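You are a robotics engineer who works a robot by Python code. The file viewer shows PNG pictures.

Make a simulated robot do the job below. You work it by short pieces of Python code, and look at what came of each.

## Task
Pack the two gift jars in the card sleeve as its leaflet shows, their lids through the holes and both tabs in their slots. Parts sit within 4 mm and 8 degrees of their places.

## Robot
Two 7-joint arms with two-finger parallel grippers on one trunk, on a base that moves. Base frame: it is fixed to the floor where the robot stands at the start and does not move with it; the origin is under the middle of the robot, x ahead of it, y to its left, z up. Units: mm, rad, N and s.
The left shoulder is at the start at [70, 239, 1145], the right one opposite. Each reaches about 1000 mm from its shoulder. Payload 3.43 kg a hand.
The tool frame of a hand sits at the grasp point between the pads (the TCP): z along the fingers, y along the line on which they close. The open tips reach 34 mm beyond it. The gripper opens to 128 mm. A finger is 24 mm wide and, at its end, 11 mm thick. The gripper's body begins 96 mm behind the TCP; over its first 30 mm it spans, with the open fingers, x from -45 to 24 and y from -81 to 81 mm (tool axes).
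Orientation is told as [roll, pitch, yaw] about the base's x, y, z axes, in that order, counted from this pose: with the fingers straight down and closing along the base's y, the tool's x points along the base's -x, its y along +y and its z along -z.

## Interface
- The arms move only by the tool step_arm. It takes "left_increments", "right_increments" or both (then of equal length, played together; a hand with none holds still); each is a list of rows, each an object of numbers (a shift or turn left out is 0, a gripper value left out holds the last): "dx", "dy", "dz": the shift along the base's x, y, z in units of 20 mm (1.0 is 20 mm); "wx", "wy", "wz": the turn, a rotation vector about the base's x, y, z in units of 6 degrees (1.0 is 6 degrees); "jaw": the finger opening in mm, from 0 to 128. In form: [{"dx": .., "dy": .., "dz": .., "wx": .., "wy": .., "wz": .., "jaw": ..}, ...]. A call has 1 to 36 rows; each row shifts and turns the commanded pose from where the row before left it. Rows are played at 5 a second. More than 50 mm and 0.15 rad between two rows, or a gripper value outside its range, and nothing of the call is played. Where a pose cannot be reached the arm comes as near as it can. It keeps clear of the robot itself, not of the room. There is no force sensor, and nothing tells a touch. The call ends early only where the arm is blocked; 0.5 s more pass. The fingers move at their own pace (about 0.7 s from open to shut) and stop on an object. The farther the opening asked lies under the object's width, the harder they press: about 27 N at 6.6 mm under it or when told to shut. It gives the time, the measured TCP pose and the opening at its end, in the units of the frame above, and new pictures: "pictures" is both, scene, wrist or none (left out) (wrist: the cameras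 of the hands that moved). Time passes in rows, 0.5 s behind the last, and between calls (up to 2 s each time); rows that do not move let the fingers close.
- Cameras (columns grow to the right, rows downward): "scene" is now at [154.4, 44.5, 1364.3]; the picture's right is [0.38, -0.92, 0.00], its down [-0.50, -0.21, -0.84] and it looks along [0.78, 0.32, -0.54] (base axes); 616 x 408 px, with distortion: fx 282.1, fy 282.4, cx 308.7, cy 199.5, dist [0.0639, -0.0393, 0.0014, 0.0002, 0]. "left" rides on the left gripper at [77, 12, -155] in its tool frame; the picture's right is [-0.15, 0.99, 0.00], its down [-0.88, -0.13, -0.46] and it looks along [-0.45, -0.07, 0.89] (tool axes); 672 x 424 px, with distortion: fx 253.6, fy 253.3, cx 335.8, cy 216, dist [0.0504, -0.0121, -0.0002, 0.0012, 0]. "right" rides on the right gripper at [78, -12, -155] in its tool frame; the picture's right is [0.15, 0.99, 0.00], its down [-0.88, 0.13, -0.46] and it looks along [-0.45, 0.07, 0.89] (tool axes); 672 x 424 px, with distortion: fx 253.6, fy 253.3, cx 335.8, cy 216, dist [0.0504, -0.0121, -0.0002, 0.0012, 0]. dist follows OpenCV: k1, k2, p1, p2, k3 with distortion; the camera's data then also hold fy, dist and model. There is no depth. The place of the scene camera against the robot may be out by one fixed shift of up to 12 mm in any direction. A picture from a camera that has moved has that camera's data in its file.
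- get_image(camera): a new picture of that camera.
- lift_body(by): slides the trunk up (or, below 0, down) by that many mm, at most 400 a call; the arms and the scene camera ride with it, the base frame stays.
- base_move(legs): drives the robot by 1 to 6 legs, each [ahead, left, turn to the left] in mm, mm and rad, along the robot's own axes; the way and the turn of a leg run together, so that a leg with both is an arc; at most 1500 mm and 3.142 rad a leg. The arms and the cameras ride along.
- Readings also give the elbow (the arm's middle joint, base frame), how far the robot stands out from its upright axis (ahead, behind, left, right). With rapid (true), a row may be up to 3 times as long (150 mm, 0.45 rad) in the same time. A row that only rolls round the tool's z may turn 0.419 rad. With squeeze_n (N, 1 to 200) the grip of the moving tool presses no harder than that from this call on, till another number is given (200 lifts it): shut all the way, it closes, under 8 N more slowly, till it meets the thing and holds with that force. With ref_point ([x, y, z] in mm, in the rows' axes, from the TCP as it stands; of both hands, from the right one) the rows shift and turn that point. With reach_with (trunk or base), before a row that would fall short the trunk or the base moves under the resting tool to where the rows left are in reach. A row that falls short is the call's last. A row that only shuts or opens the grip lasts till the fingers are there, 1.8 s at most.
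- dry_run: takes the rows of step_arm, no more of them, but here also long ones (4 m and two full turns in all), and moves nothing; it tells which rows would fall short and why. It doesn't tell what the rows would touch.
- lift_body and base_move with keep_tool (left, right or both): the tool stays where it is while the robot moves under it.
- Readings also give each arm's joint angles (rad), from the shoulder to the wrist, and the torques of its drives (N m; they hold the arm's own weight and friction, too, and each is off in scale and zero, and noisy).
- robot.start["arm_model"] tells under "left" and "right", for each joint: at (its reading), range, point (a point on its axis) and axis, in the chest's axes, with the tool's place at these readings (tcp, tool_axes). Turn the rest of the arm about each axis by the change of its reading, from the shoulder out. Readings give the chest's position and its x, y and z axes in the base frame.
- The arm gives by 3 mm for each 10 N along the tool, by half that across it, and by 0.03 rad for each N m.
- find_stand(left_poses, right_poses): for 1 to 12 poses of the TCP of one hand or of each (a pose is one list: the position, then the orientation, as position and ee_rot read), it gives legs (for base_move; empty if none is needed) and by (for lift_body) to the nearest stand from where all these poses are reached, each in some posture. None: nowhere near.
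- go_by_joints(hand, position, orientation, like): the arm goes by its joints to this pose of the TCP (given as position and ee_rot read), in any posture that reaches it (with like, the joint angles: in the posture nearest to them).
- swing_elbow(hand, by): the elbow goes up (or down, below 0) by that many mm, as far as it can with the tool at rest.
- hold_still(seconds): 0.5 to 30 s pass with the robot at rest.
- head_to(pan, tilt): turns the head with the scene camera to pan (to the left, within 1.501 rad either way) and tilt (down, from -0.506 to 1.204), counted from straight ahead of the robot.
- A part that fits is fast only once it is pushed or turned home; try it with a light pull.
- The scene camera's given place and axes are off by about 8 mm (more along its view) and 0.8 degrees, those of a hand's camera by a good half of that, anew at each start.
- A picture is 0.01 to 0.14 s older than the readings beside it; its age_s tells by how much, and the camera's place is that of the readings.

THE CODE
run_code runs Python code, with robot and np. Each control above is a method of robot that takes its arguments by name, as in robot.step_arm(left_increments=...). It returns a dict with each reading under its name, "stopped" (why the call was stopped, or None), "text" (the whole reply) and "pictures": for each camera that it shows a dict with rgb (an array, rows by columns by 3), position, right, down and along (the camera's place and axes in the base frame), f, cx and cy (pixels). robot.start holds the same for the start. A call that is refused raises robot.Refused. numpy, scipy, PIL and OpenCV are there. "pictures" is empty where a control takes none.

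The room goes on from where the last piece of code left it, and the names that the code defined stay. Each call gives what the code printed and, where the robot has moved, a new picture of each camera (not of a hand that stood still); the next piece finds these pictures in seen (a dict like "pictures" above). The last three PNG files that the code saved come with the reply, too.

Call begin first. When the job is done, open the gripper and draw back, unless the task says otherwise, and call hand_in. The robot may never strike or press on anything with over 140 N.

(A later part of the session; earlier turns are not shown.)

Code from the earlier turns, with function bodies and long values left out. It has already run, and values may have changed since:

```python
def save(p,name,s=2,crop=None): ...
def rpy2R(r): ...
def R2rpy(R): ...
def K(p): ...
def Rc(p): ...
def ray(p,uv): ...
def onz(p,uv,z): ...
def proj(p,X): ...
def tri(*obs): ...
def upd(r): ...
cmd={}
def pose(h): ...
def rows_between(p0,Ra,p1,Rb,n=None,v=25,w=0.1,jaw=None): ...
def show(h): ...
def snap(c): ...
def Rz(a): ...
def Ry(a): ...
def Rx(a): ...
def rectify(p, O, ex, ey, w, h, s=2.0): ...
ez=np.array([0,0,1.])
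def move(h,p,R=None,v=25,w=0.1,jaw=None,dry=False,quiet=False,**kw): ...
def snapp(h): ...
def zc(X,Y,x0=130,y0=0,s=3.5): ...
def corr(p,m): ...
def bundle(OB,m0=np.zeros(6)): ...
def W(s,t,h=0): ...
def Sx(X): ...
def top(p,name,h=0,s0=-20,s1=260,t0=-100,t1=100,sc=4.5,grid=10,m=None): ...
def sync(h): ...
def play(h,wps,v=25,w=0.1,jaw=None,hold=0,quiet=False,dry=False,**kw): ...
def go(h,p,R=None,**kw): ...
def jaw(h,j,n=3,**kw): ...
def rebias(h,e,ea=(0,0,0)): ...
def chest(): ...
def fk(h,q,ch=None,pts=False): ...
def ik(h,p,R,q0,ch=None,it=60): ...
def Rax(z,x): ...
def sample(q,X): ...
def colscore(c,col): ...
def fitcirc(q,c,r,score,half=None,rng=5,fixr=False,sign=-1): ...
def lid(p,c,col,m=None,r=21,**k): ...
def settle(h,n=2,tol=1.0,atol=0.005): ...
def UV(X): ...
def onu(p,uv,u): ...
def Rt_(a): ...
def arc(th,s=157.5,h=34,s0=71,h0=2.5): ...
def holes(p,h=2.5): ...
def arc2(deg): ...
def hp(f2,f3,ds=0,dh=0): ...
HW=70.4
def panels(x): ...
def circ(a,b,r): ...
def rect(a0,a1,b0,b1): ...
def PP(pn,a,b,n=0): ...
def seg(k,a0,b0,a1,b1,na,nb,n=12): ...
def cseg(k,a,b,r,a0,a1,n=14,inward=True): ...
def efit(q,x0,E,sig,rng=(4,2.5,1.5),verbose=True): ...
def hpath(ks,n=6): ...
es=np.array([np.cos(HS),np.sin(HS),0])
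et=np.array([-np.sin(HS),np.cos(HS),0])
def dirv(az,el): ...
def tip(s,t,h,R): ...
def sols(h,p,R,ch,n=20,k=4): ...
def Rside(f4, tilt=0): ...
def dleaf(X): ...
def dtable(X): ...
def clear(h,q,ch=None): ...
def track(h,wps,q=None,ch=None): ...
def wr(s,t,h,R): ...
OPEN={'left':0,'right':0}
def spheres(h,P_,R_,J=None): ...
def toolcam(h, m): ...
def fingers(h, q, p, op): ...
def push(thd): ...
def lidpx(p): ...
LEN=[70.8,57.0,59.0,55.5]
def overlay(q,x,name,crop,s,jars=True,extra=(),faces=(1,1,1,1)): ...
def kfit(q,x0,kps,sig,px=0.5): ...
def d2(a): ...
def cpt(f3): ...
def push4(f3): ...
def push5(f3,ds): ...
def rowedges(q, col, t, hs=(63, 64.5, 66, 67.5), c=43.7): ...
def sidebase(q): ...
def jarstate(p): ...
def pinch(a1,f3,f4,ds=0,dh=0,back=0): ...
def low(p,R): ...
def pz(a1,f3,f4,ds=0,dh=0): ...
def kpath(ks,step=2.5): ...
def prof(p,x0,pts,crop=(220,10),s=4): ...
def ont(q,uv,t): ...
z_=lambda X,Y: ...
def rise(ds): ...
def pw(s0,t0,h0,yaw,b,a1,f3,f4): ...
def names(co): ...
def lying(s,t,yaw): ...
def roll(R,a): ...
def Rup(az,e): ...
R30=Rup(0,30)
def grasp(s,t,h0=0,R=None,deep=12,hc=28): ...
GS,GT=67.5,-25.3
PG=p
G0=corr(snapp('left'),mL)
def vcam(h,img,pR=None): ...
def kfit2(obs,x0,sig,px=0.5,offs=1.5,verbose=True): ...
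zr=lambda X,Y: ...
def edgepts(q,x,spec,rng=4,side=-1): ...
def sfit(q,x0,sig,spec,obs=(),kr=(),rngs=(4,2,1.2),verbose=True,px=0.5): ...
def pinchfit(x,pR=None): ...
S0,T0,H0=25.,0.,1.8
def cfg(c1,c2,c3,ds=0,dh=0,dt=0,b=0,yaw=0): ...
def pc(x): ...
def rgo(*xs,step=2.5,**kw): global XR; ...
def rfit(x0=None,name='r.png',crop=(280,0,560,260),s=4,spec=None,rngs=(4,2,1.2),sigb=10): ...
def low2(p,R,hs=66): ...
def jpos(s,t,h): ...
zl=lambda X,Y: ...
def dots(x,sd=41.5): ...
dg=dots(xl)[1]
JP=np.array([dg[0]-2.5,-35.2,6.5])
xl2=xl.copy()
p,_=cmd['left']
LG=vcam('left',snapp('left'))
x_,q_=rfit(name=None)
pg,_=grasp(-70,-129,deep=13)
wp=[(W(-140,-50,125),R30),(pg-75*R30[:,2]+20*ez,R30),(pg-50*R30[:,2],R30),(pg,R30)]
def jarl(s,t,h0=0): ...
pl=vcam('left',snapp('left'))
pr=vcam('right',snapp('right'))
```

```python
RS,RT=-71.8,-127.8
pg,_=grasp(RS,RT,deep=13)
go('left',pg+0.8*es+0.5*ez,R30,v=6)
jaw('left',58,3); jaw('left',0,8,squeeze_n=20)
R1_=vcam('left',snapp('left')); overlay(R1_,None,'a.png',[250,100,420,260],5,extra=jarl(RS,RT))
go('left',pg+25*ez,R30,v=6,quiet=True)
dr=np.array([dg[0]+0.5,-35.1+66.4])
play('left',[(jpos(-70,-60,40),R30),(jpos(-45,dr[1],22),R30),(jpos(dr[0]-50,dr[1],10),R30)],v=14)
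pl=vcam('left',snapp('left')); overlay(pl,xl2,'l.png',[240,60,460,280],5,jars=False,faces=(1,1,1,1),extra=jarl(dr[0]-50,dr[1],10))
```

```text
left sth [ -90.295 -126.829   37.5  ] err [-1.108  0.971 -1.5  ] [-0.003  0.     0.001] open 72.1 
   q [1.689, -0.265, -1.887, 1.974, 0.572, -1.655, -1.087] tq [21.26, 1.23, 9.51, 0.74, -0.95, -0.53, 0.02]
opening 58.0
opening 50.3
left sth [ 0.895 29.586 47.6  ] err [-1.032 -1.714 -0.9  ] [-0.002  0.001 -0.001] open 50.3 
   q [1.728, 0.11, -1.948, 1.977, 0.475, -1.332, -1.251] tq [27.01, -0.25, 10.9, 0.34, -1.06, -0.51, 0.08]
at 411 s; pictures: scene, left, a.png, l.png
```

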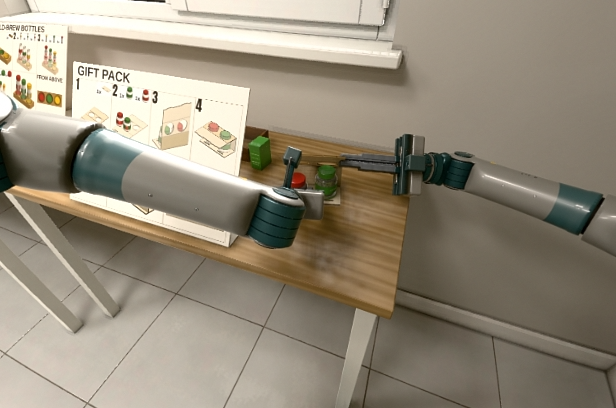

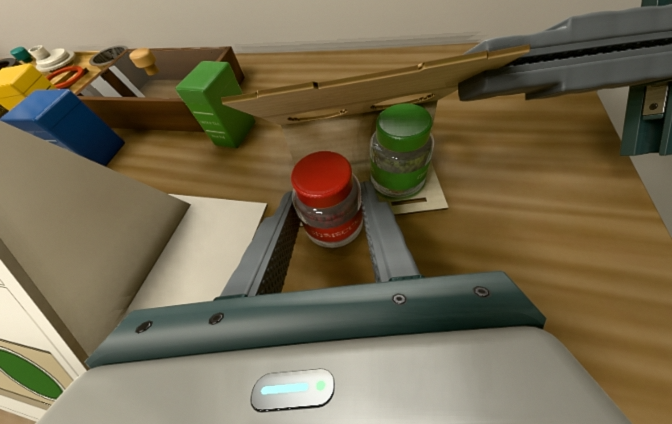

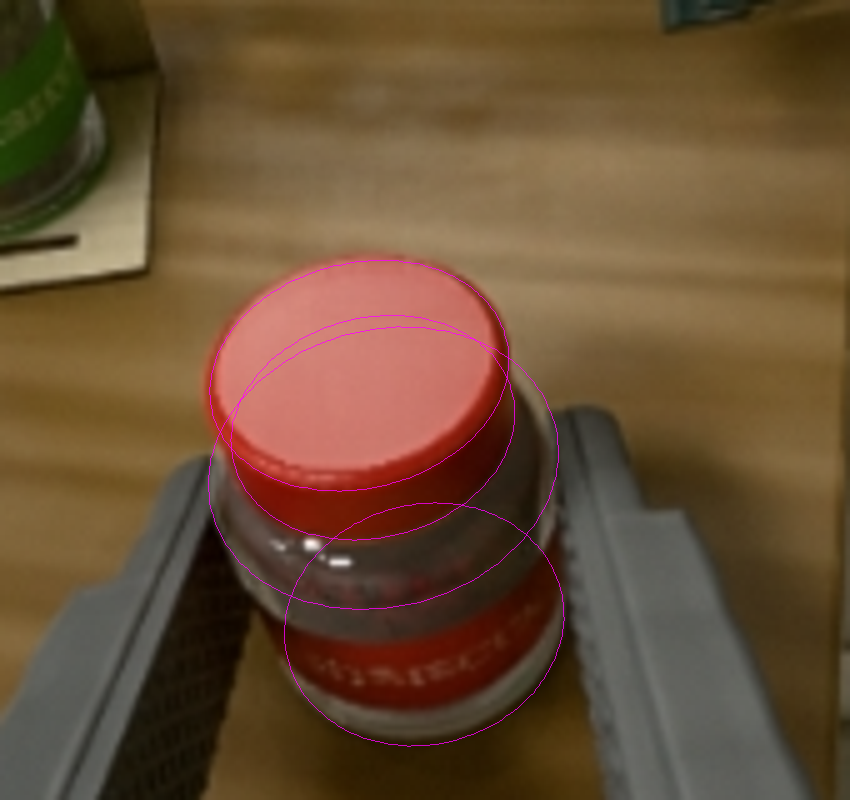

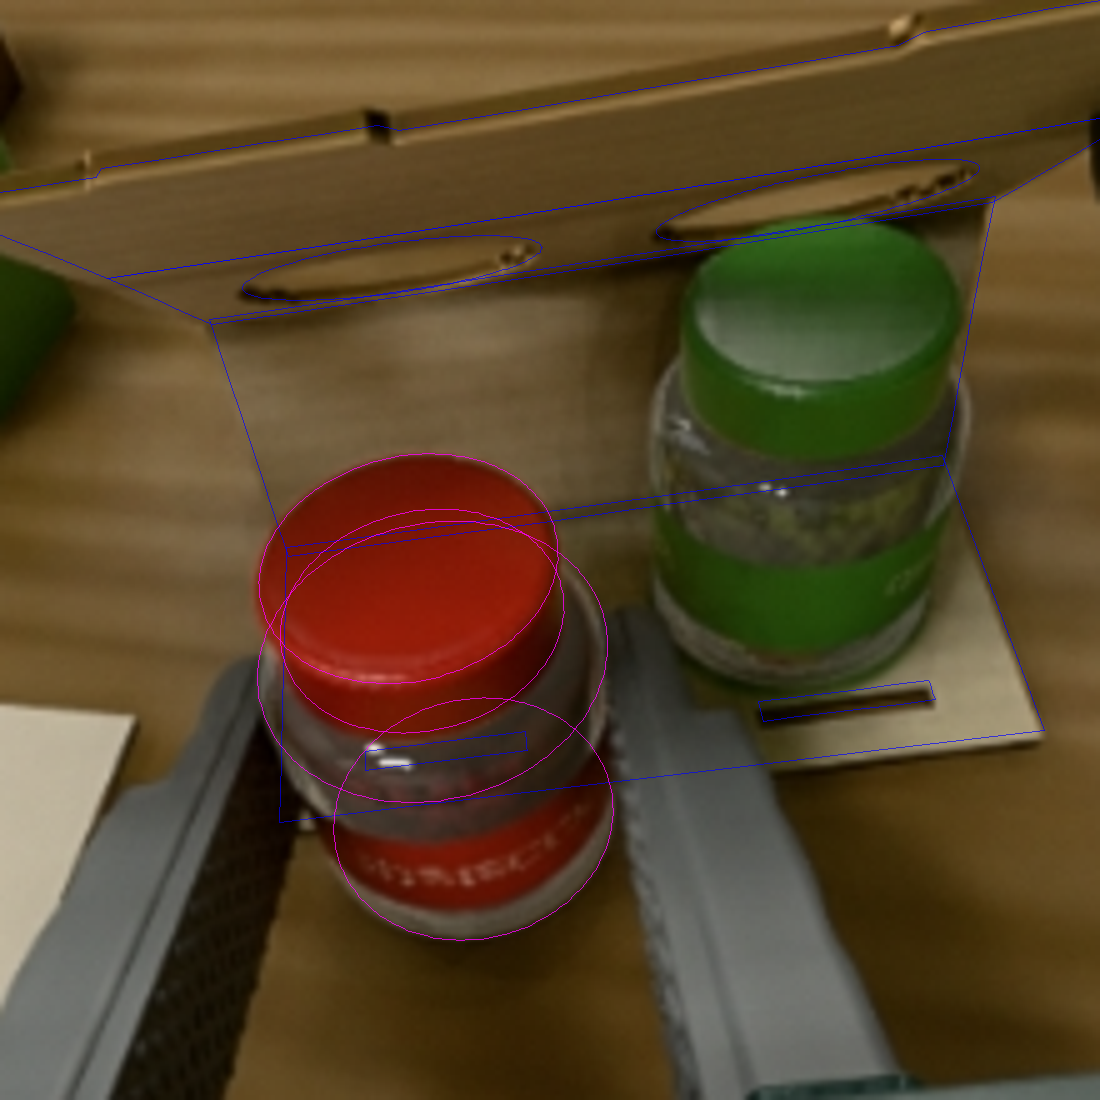

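```python
JR=np.array([JP[0]+0.2,dr[1]+0.3,6.0])
go('left',jpos(JR[0]-20,JR[1],8),R30,v=5,quiet=True)
go('left',jpos(*JR),R30,v=3)
pl=vcam('left',snapp('left')); overlay(pl,xl2,'l.png',[260,100,470,300],5,jars=False,faces=(1,1,1,1),extra=jarl(*JR)+jarl(JP[0],JP[1],1.5))
x_,q_=rfit(name=None); overlay(q_,x_,'r.png',[340,0,530,160],5,jars=False,faces=(1,-1,-1,-1),extra=jarl(x_[0]-LEN[0]+41.5,T0-33.2,x_[2]+1.5))
```

```text
left sth [48.423 32.339 44.2  ] err [-1.405  0.739 -0.3  ] [-0.002  0.001  0.001] open 50.3 
   q [1.714, 0.091, -1.948, 1.824, 0.489, -1.215, -1.316] tq [27.17, -0.23, 10.78, -0.27, -1.09, -0.36, 0.02]
fit [ 96.4   0.    0.    0.   -0.2  83.7 136.9 137.3   0. ] creases [83.9 53.2  0.4] slip [-0.3 -0. ] n [16, 13, 13] med 0.14
at 415 s; pictures: scene, left, l.png, r.png
```

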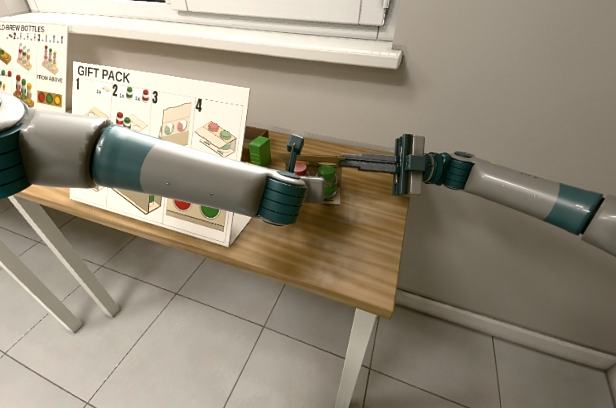

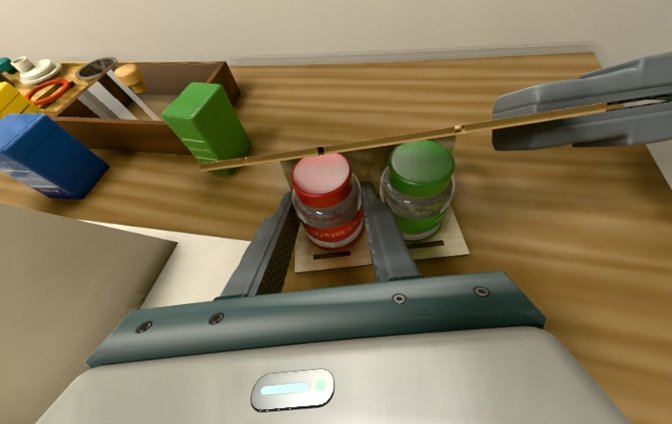

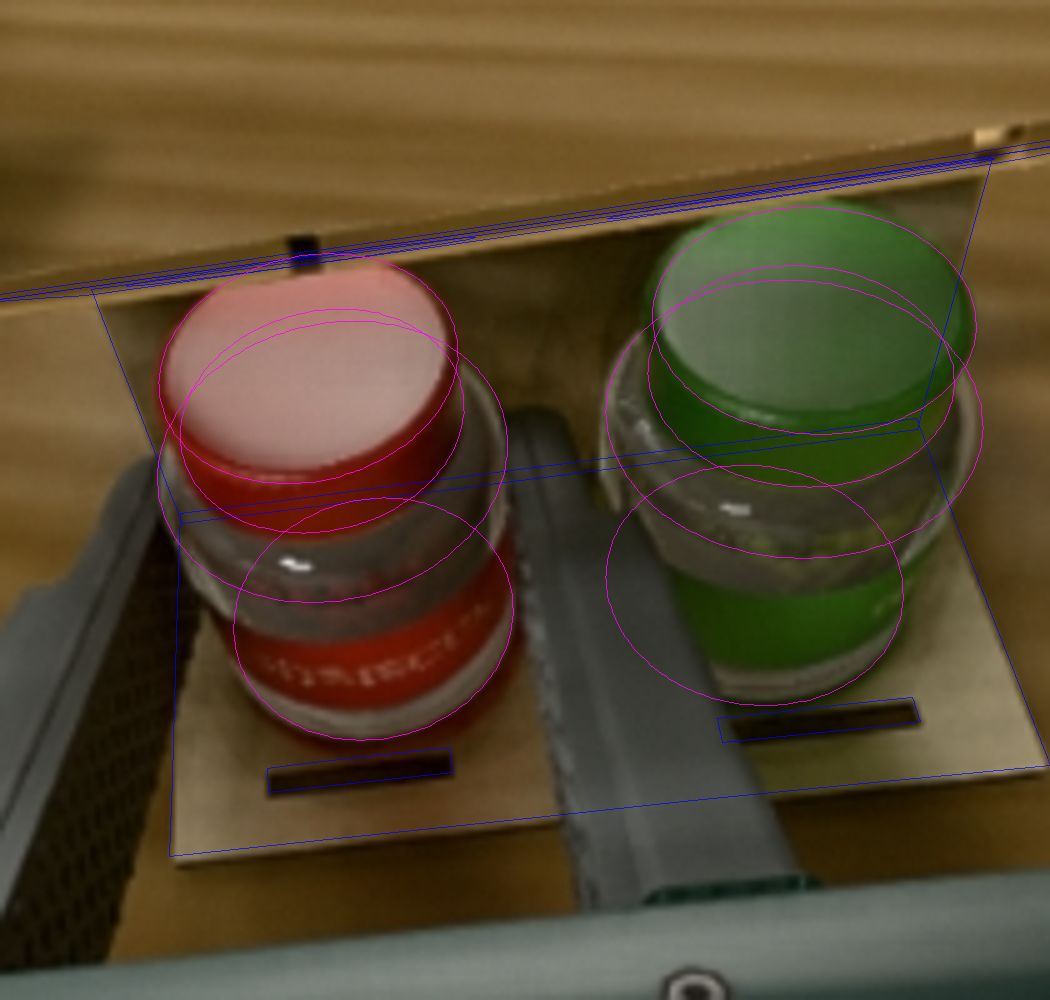

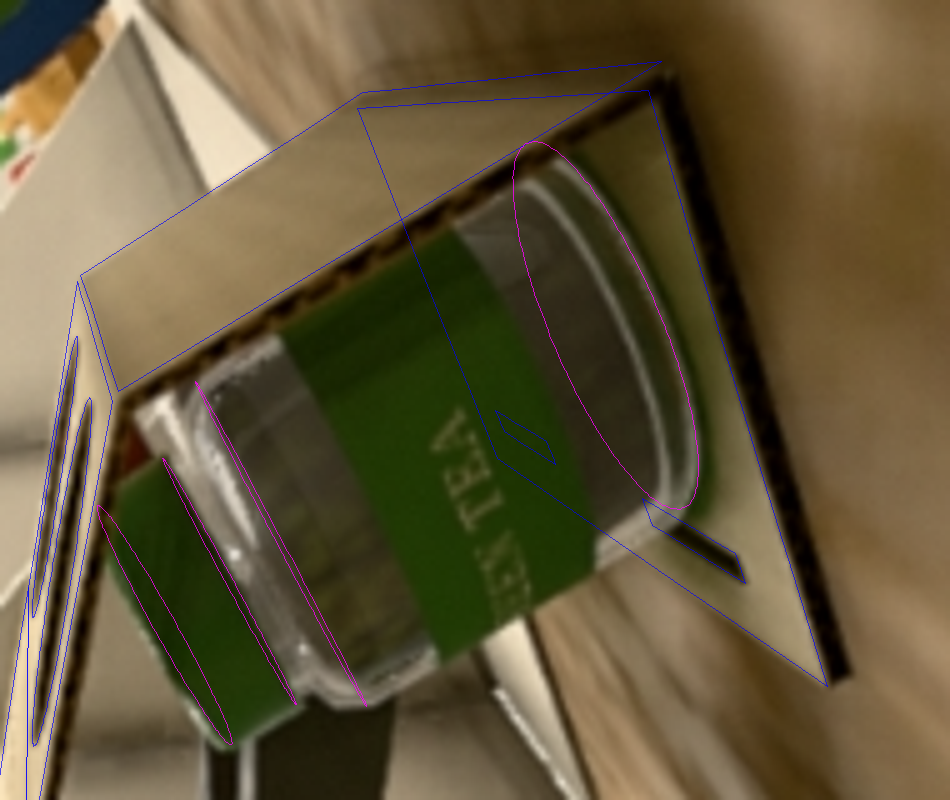

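```python
JR[1]-=0.3
for hh in (3.5,1.5):
    go('left',jpos(JR[0],JR[1],hh),R30,v=1.5)
pa=vcam('left',snapp('left')); overlay(pa,xl2,'a.png',[260,100,470,300],5,jars=False,faces=(1,1,1,1))
jaw('left',54.5,5)
p,_=cmd['left']
play('left',[(p-25*es+4*ez+0.3*et,R30),(p-50*es+14*ez+0.3*et,R30)],v=4,quiet=True)
go('left',W(-75,0,62),R30,v=10,jaw=90)
pl=vcam('left',snapp('left')); overlay(pl,xl2,'l.png',[240,50,420,200],6,jars=False,faces=(1,1,1,1),extra=jarl(JR[0]+1,JR[1],1.5)+jarl(JP[0]+1,JP[1],1.5))
```

```text
left sth [50.368 32.01  40.5  ] err [ 0.54  0.71 -1.5 ] [-0.001 -0.    -0.001] open 50.3 
   q [1.71, 0.089, -1.95, 1.822, 0.483, -1.216, -1.314] tq [27.13, 0.29, 10.86, 0.15, -1.21, -0.55, 0.01]
left sth [49.268 32.412 41.3  ] err [-0.559  1.112  1.3  ] [-0.001 -0.     0.001] open 50.3 
   q [1.707, 0.091, -1.951, 1.82, 0.48, -1.215, -1.312] tq [24.72, 0.65, 9.08, 0.27, -0.59, -0.39, 0.03]
opening 54.7
left sth [-74.999   0.256  62.9  ] err [0.001 0.256 0.9  ] [-0.003  0.003  0.001] open 89.8 
   q [1.74, 0.052, -1.902, 2.175, 0.517, -1.56, -1.157] tq [22.91, 0.19, 10.14, 1.16, -0.79, -0.67, 0.08]
at 423 s; pictures: scene, left, a.png, l.png
```

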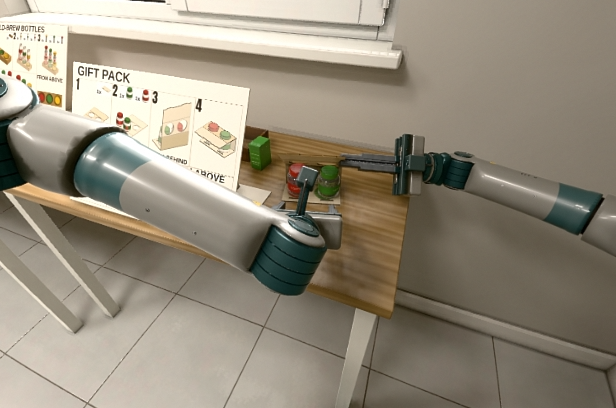

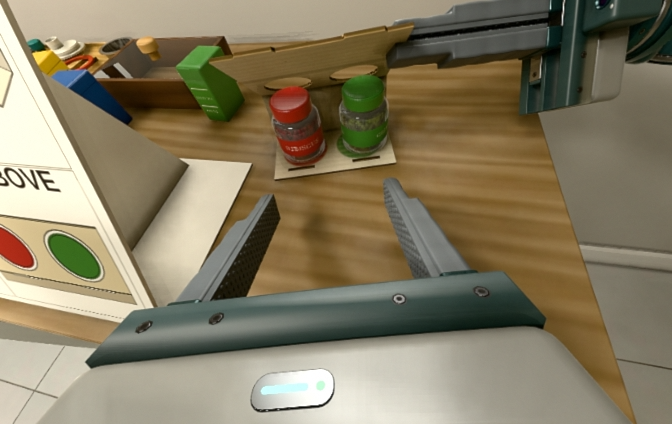

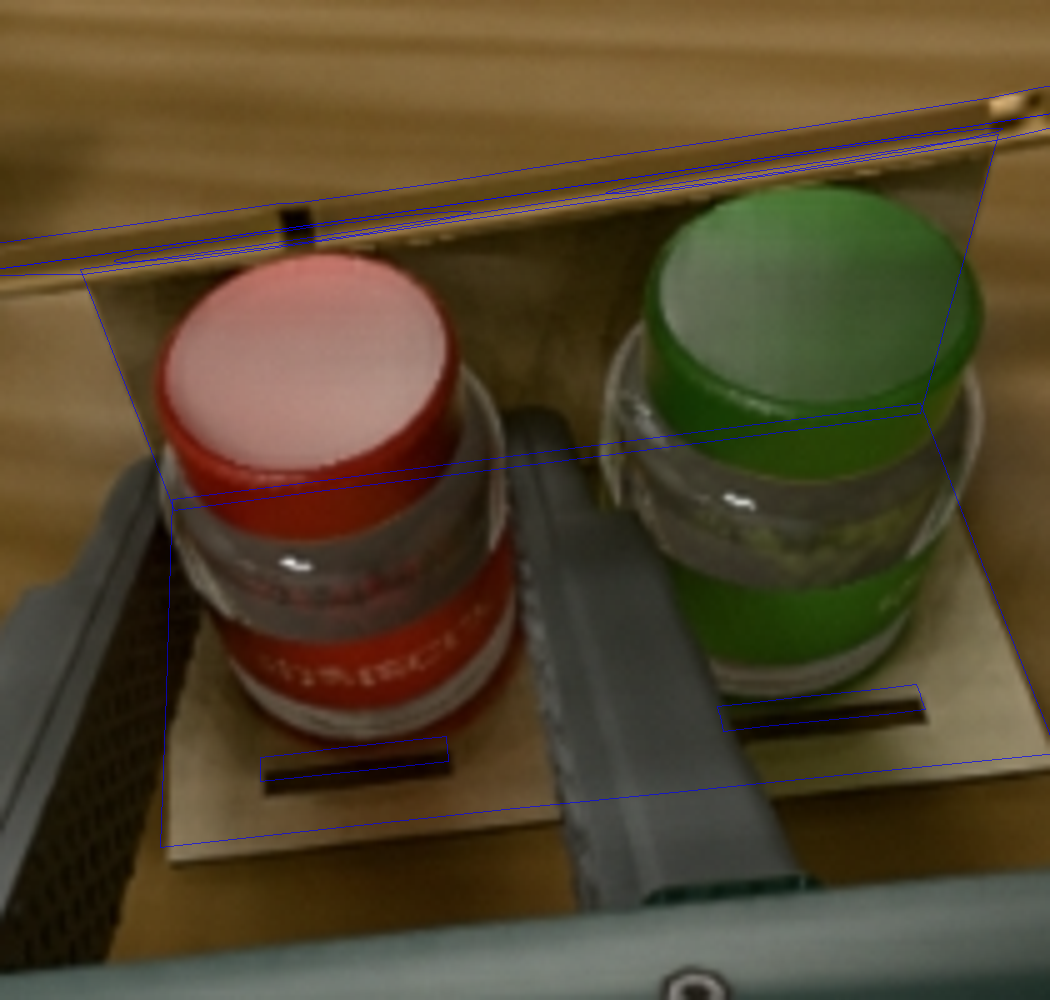

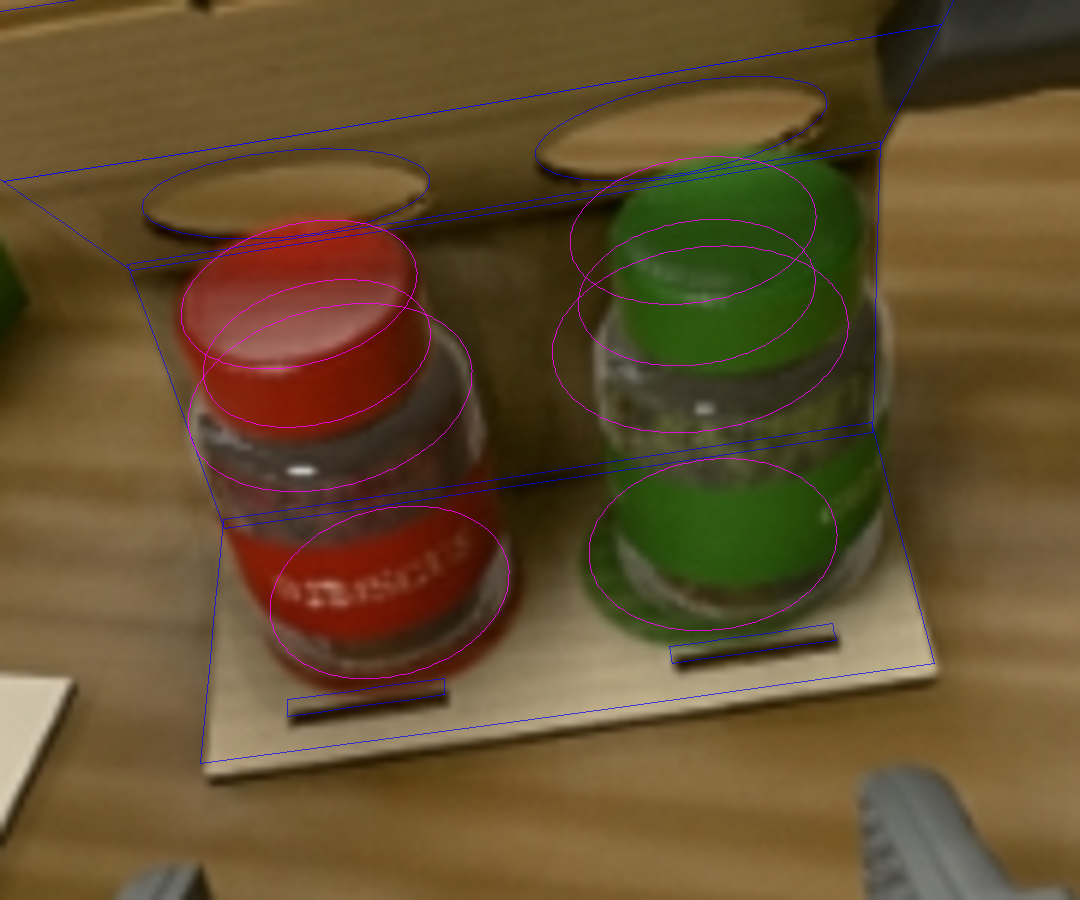

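```python
zl=lambda X,Y:zc(X,Y,240,50,6)
kl=[((0,0,HW,1.5),zl(205,772)),((0,0,-HW,1.5),zl(938,674)),((0,11.75,53.7,1.5),zl(291,715)),((0,11.75,22.3,1.5),zl(447,694)),((0,11.75,-22.3,1.5),zl(676,662)),((0,11.75,-53.7,1.5),zl(838,639))]
xl3=kfit2([(pl,kl)],xl2,np.array([10,10,.5,3,.01,.01,.01,.01,.01])); print(dots(xl3))
overlay(pl,xl3,'l.png',[240,50,420,200],6,jars=False,faces=(1,1,1,1),extra=jarl(68.5,31.2,1.5)+jarl(69.5,-43,1.5))
x_,q_=rfit(name=None); overlay(q_,x_,'r.png',[340,0,530,160],5,jars=False,faces=(1,-1,-1,-1),extra=jarl(x_[0]-LEN[0]+43,T0-41,x_[2]+1.5))
```

```text
x [ 97.1  -2.9  -0.3  -0.6  -0.2  83.6 136.4 137.3   0. ] 
sd [0.6 0.5 0.5 0.4 0.  0.  0.  0.  0. ] 
res [-0.3 -0.1  0.2 -0.3 -0.1  0.   0.1  0.  -0.1  0.1  0.2  0.1]
[array([68.091, 30.586,  1.296]), array([ 67.44 , -35.811,   1.296])]
fit [ 96.4   0.   -0.1   0.   -0.3  83.6 136.8 137.3   0. ] creases [83.9 53.1  0.5] slip [-0.4 -0.1] n [16, 13, 13] med 0.17
at 423 s; pictures: l.png, r.png
```

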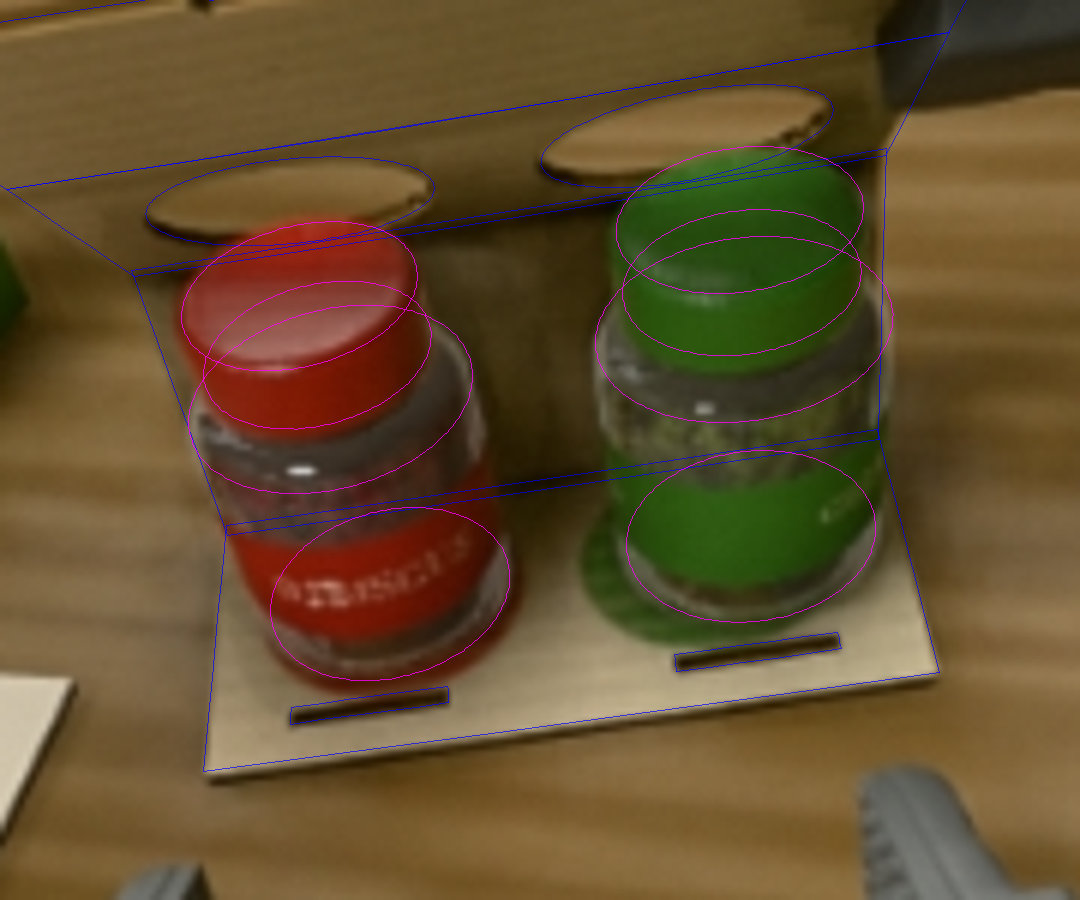

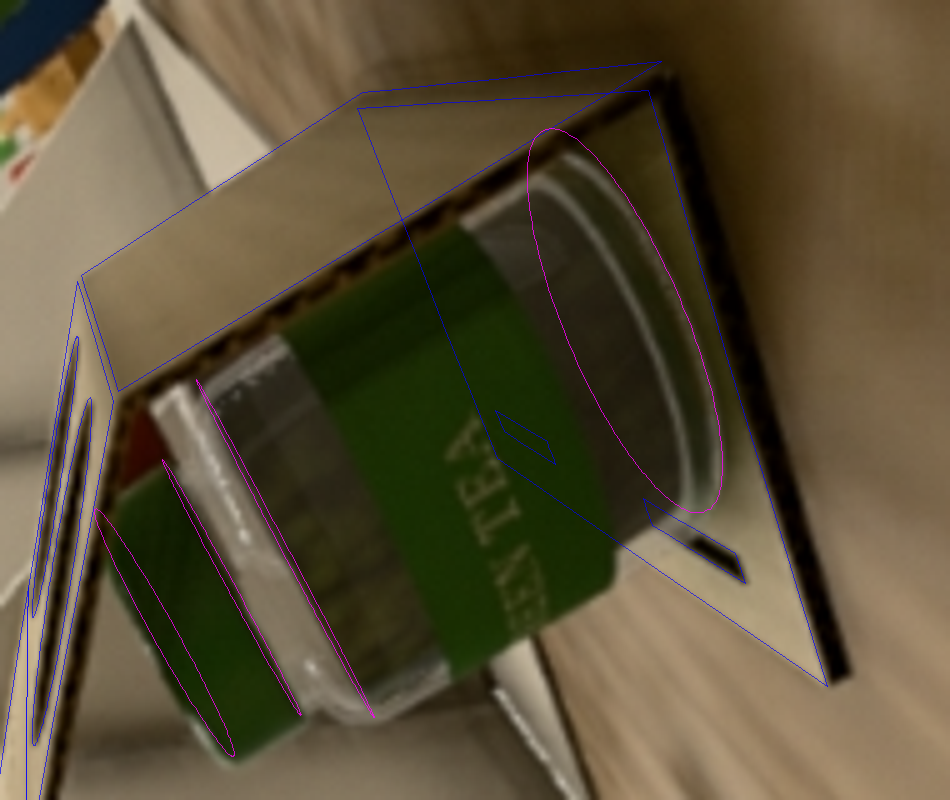

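```python
jaw('left',61,5)
p=jpos(JP[0]+0.3,-42.4,3)
go('left',p-70*es+22*ez,R30,v=10,quiet=True)
go('left',p-35*es+8*ez,R30,v=6)
pl=vcam('left',snapp('left')); t0_,Rt0,F=fingers('left',pl,None,61)
overlay(pl,xl3,'l.png',[220,90,420,270],5,jars=False,faces=(1,1,1,1),extra=jarl(68.5,31.2,1.5)+jarl(68,-42.6,1.5)+F)
```

```text
opening 61.0
left sth [ 15.469 -42.259  48.1  ] err [ 0.542  0.141 -1.4  ] [ 0.001  0.001 -0.   ] open 61.0 
   q [1.7, -0.052, -1.899, 1.838, 0.524, -1.368, -1.274] tq [25.0, 0.32, 9.89, -0.04, -1.01, -0.28, -0.05]
at 428 s; pictures: scene, left, l.png
```

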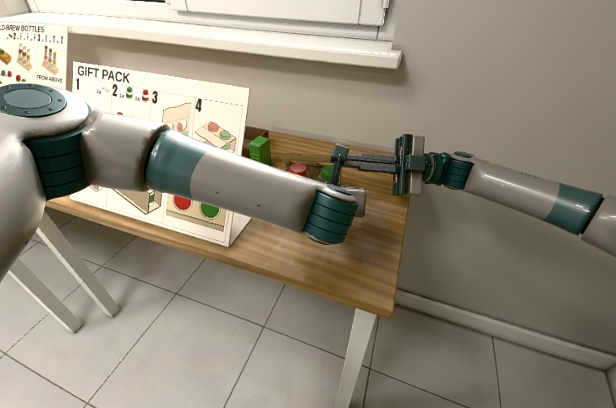

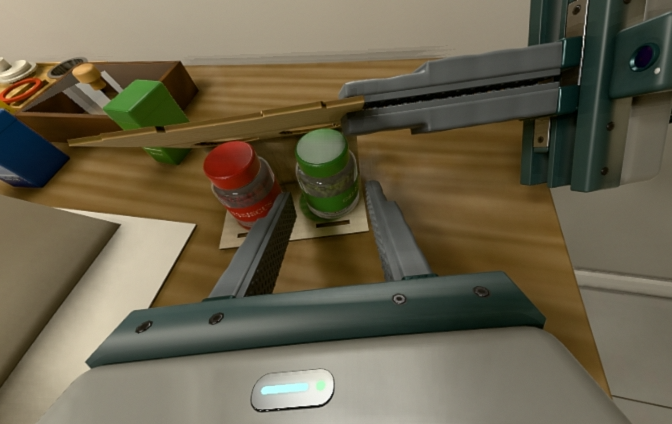

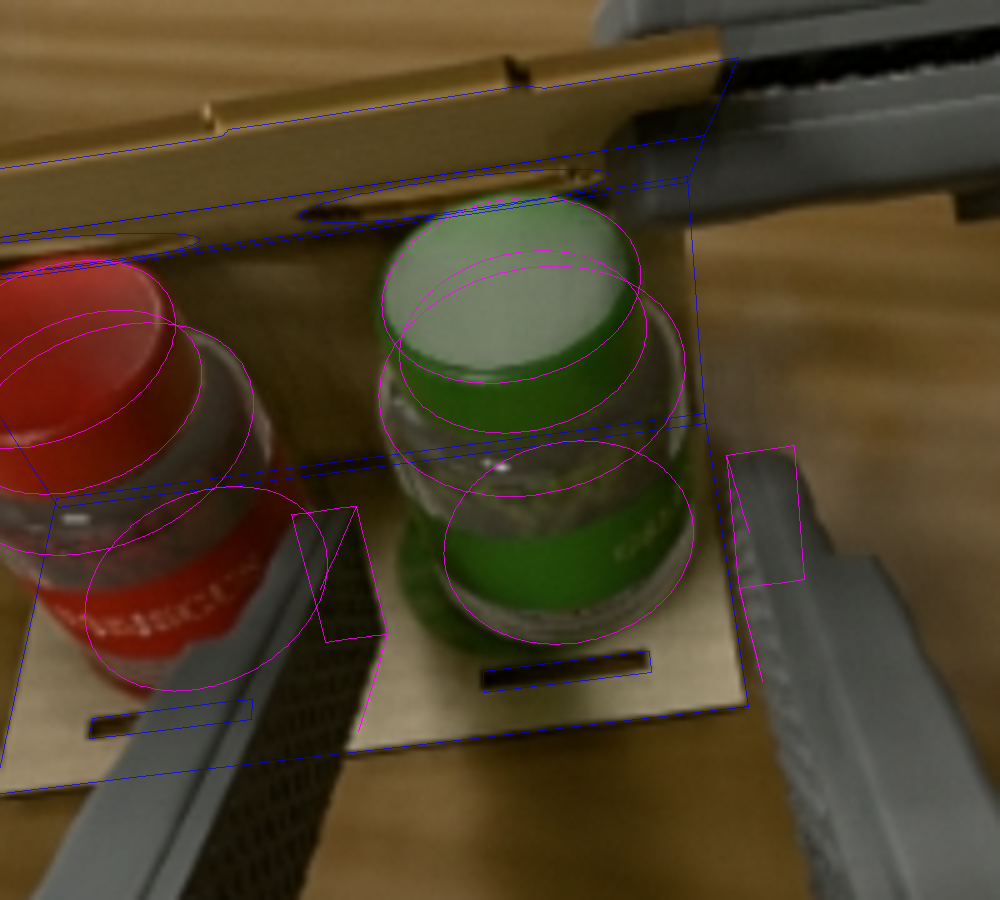

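```python
go('left',p,R30,v=4,quiet=True)
jaw('left',0,8,squeeze_n=20)
go('left',p+3*ez,R30,v=2,quiet=True)
go('left',p+3*ez+6.8*et-0.3*es,R30,v=2)
pl=vcam('left',snapp('left'))
overlay(pl,xl3,'l.png',[200,120,420,300],5,jars=False,faces=(1,1,1,1),extra=jarl(68.5,31.2,1.5)+jarl(67.5,-35.6,4.5))
x_,q_=rfit(name=None); overlay(q_,x_,'r.png',[340,0,530,160],5,jars=False,faces=(1,-1,-1,-1),extra=jarl(x_[0]-LEN[0]+41.5,T0-33.2,x_[2]+4.5))
```

```text
opening 51.2
left sth [ 48.268 -34.957  43.   ] err [-1.36   0.643 -1.5  ] [-0.007 -0.    -0.002] open 51.2 
   q [1.684, -0.047, -1.904, 1.738, 0.52, -1.279, -1.321] tq [27.1, -0.06, 10.71, -0.17, -1.21, -0.4, -0.09]
fit [ 96.4   0.    0.    0.   -0.1  83.6 136.9 137.3   0. ] creases [83.8 53.3  0.4] slip [-0.3 -0. ] n [16, 13, 13] med 0.15
at 435 s; pictures: scene, left, l.png, r.png
```

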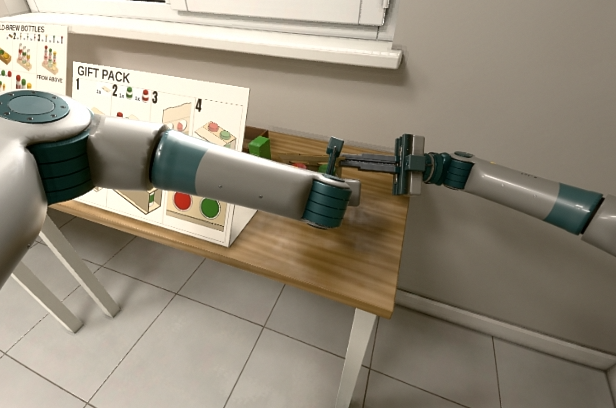

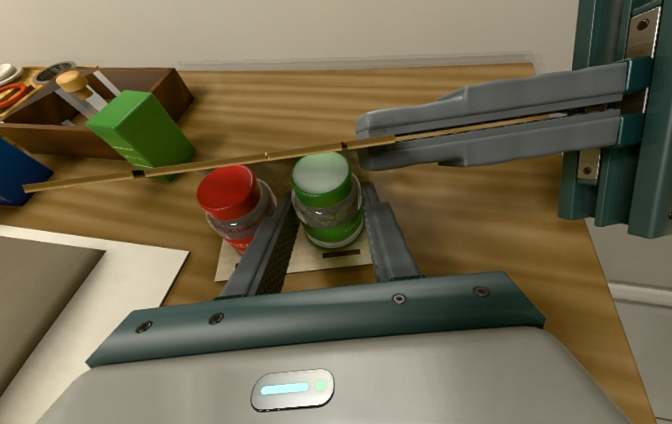

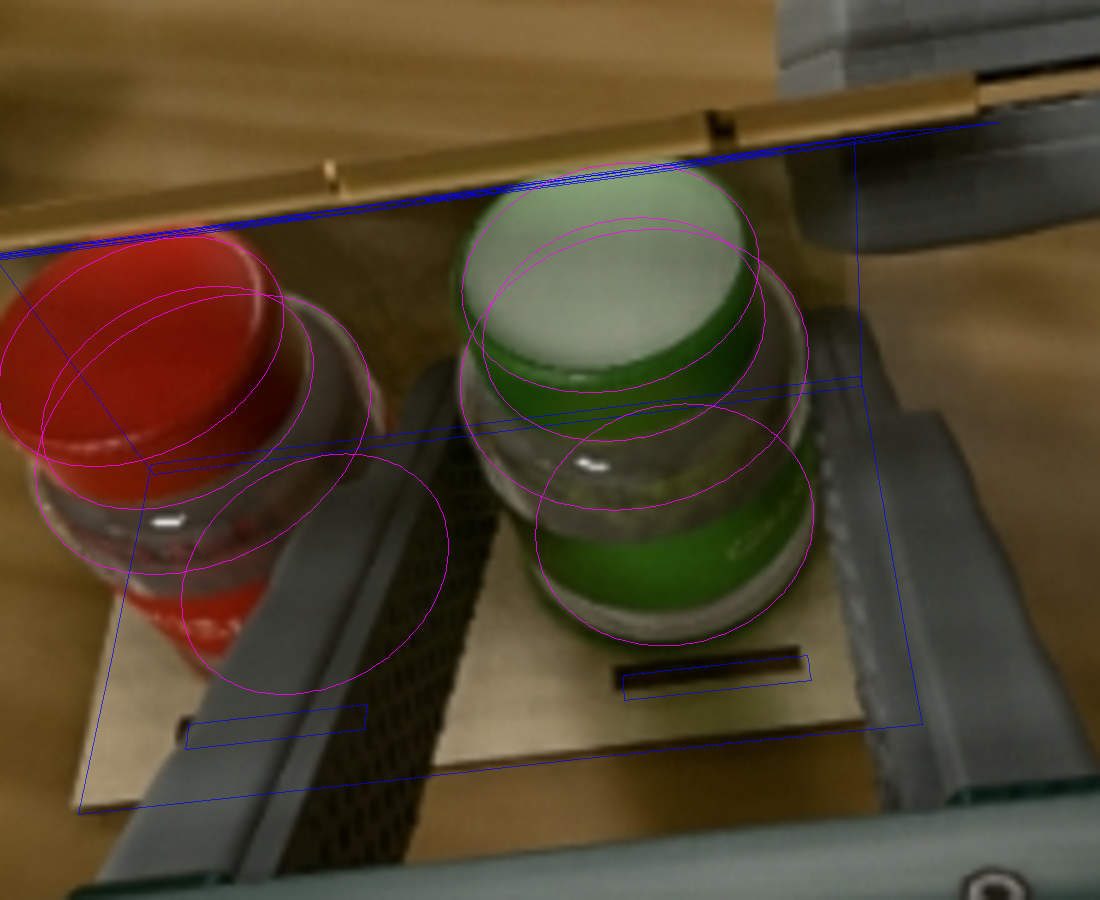

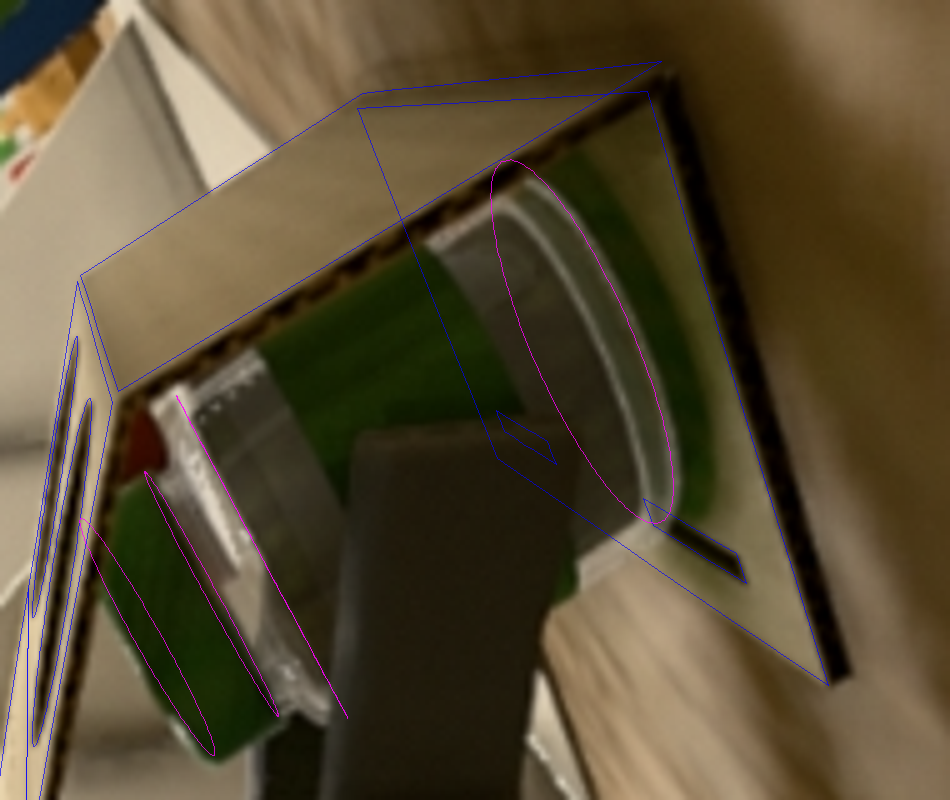

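```python
p2=p+7.2*et+0.2*es
go('left',p2+2*ez,R30,v=1.5,quiet=True)
go('left',p2-1.2*ez,R30,v=1.5)
jaw('left',55,5)
play('left',[(p2-25*es+3*ez,R30),(p2-60*es+14*ez,R30)],v=4,quiet=True)
go('left',W(-65,0,62),R30,v=10)
pl=vcam('left',snapp('left')); overlay(pl,xl3,'l.png',[240,50,420,200],6,jars=False,faces=(1,1,1,1),extra=jarl(*dots(xl3)[0])+jarl(*dots(xl3)[1]))
x_,q_=rfit(name=None); overlay(q_,x_,'r.png',[340,0,530,160],5,jars=False,faces=(1,-1,-1,-1),extra=jarl(x_[0]-LEN[0]+41.5,T0-33.2,x_[2]+1.5))
```

```text
left sth [ 48.884 -34.691  41.9  ] err [-1.244  0.509  1.6  ] [-0.007 -0.    -0.001] open 51.2 
   q [1.681, -0.045, -1.906, 1.737, 0.517, -1.278, -1.319] tq [25.97, -0.82, 10.61, 0.29, -1.14, -0.49, 0.07]
opening 55.3
left sth [-65.041   2.463  59.2  ] err [-0.041  2.463 -2.8  ] [-0.006  0.001 -0.001] open 55.3 
   q [1.724, 0.059, -1.895, 2.15, 0.506, -1.541, -1.18] tq [24.26, 0.49, 10.15, 1.17, -0.81, -0.61, 0.07]
fit [ 96.4  -0.   -0.    0.   -0.2  83.6 136.8 137.3   0. ] creases [83.8 53.2  0.5] slip [-0.3 -0. ] n [16, 13, 13] med 0.15
at 443 s; pictures: scene, left, l.png, r.png
```

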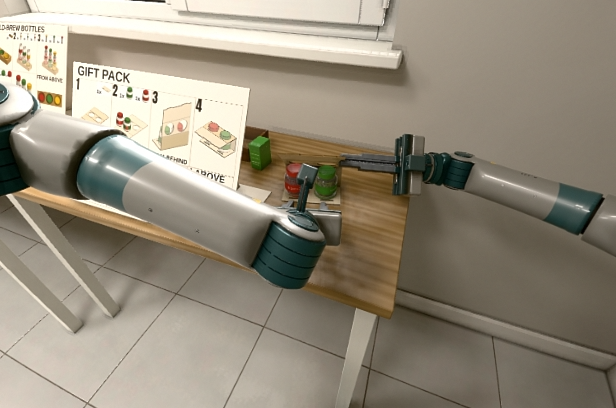

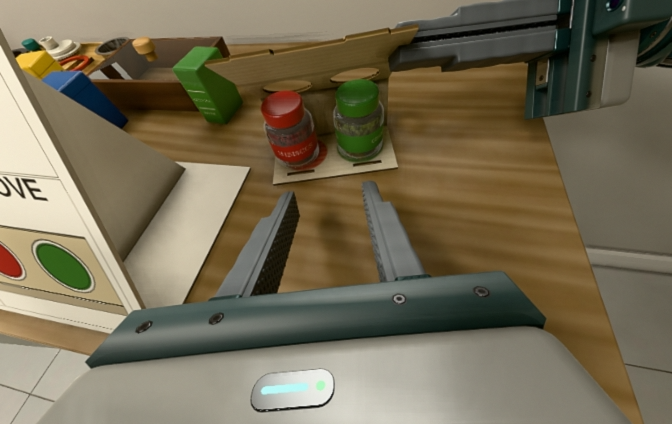

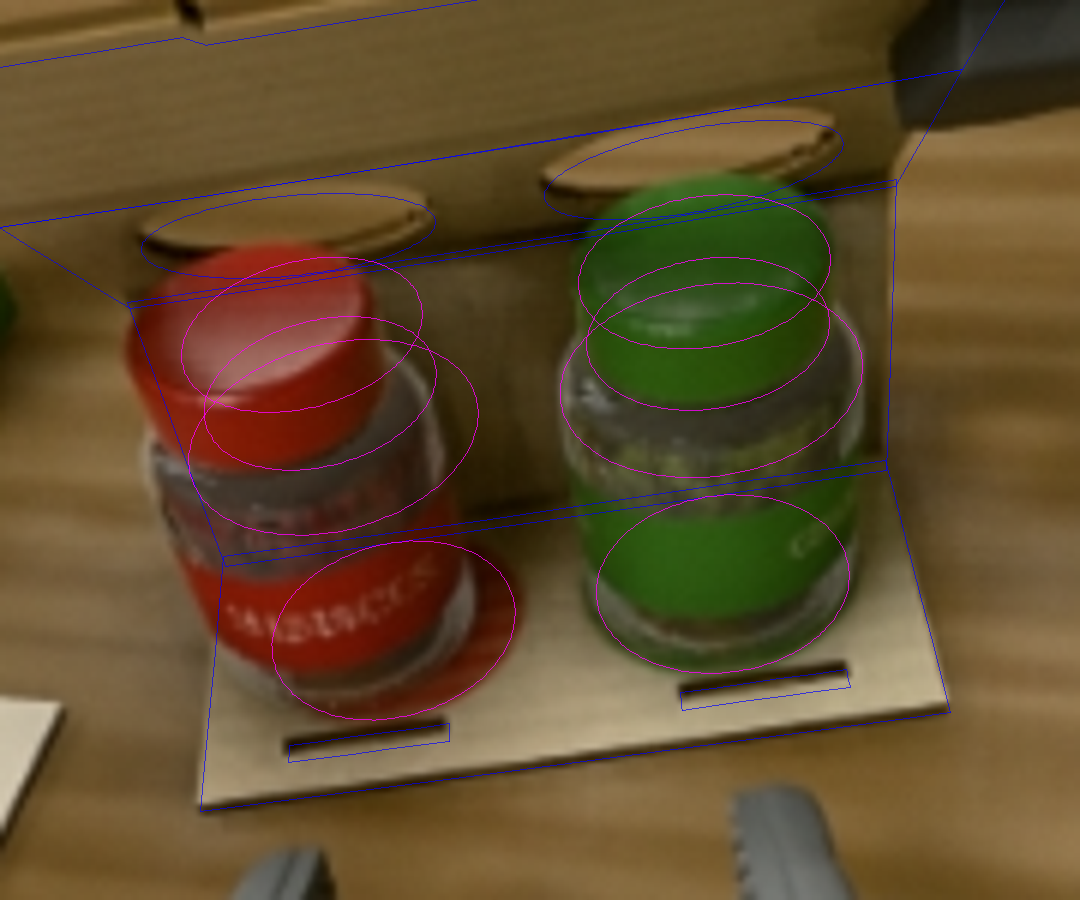

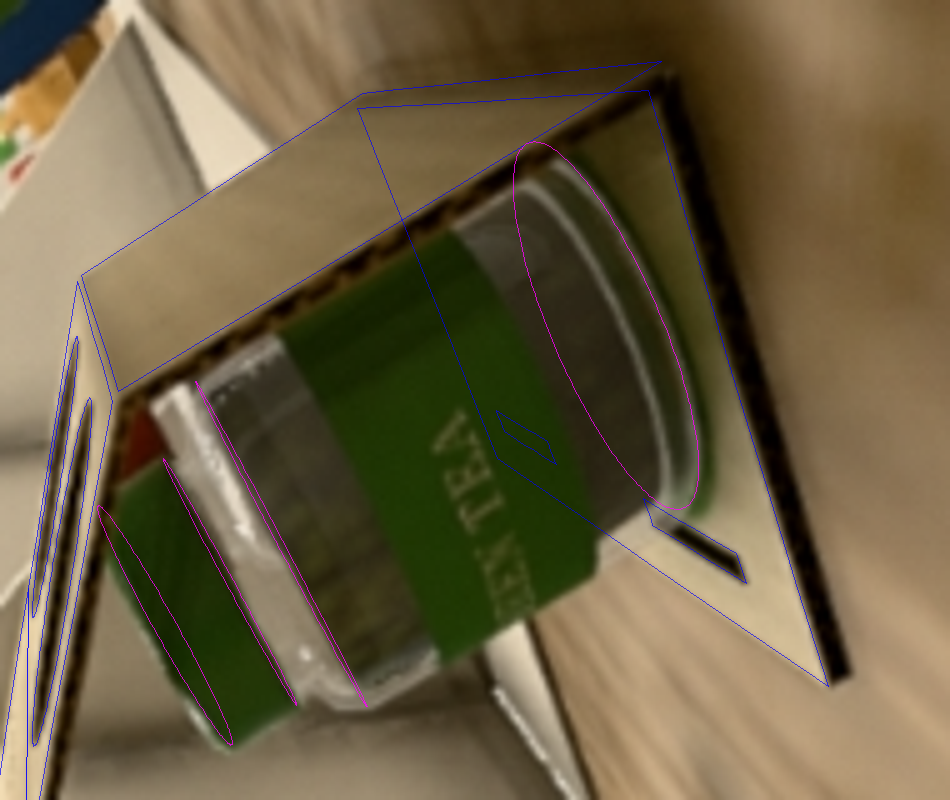

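```python
zl=lambda X,Y:zc(X,Y,240,50,6)
kl=[((0,0,HW,1.5),zl(199,803)),((0,0,-HW,1.5),zl(950,703)),((0,11.75,53.7,1.5),zl(285,746)),((0,11.75,22.3,1.5),zl(446,724)),((0,11.75,-22.3,1.5),zl(679,691)),((0,11.75,-53.7,1.5),zl(848,668))]
xl4=kfit2([(pl,kl)],xl3,np.array([10,10,.5,3,.01,.01,.01,.01,.01])); d4=dots(xl4); print(d4)
overlay(pl,xl4,'l.png',[240,50,420,200],6,jars=False,faces=(1,1,1,1),extra=jarl(d4[0][0],d4[0][1]+8,1.5)+jarl(*d4[1]))
Rp=Rup(-12,30); yl=-Rp[:,1] if Rp[:,1]@et<0 else Rp[:,1]   # unit vector to the left finger
print(Sx(W(0,0,0)+yl))
def nudge(s,t,back=0,gap=0): return W(s,t,3+22)+(8-34-back)*Rp[:,2]+(26+gap-64)*yl,Rp
OPEN['left']=128
rs,rt=68.3,38.6
track('left',[nudge(rs,rt,60,4),nudge(rs,rt,0,4),nudge(rs,rt,0,-8)])
p,_=nudge(rs,rt,0,4)
for sg in (1,-1):
    for xx in (12,-12): print(Sx(p+34*Rp[:,2]+sg*64*yl+xx*Rp[:,0]).round(1))
```

```text
x [ 98.9  -2.7   0.1  -0.4  -0.2  83.6 136.4 137.3   0. ] 
sd [0.6 0.5 0.6 0.3 0.  0.  0.  0.  0. ] 
res [ 0.1  0.  -0.4 -0.1  0.5 -0.1  0.3 -0.   0.   0.2 -0.4  0.2]
[array([69.86 , 30.748,  1.658]), array([ 69.356, -35.65 ,   1.658])]
[0.208 0.978 0.   ]
[ 1.75  0.21 -1.93  2.04  0.44 -1.13 -1.38] err 0.000 elbow [-274.  373.  308.] wrist [-212.   63.  186.] leaf/table/wall [ 18.  75. 338.]
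[ 1.69  0.15 -1.95  1.85  0.41 -1.02 -1.41] err 0.000 elbow [-260.  350.  282.] wrist [-161.   53.  156.] leaf/table/wall [  6.  50. 286.]
[ 1.69  0.12 -1.95  1.85  0.42 -1.04 -1.41] err 0.000 elbow [-256.  341.  281.] wrist [-163.   41.  156.] leaf/table/wall [ 15.  50. 285.]
[87.2 65.3 31.4]
[75.4 67.8 10.6]
[ 60.6 -59.9  31.4]
[ 48.8 -57.5  10.6]
at 443 s; pictures: l.png
```

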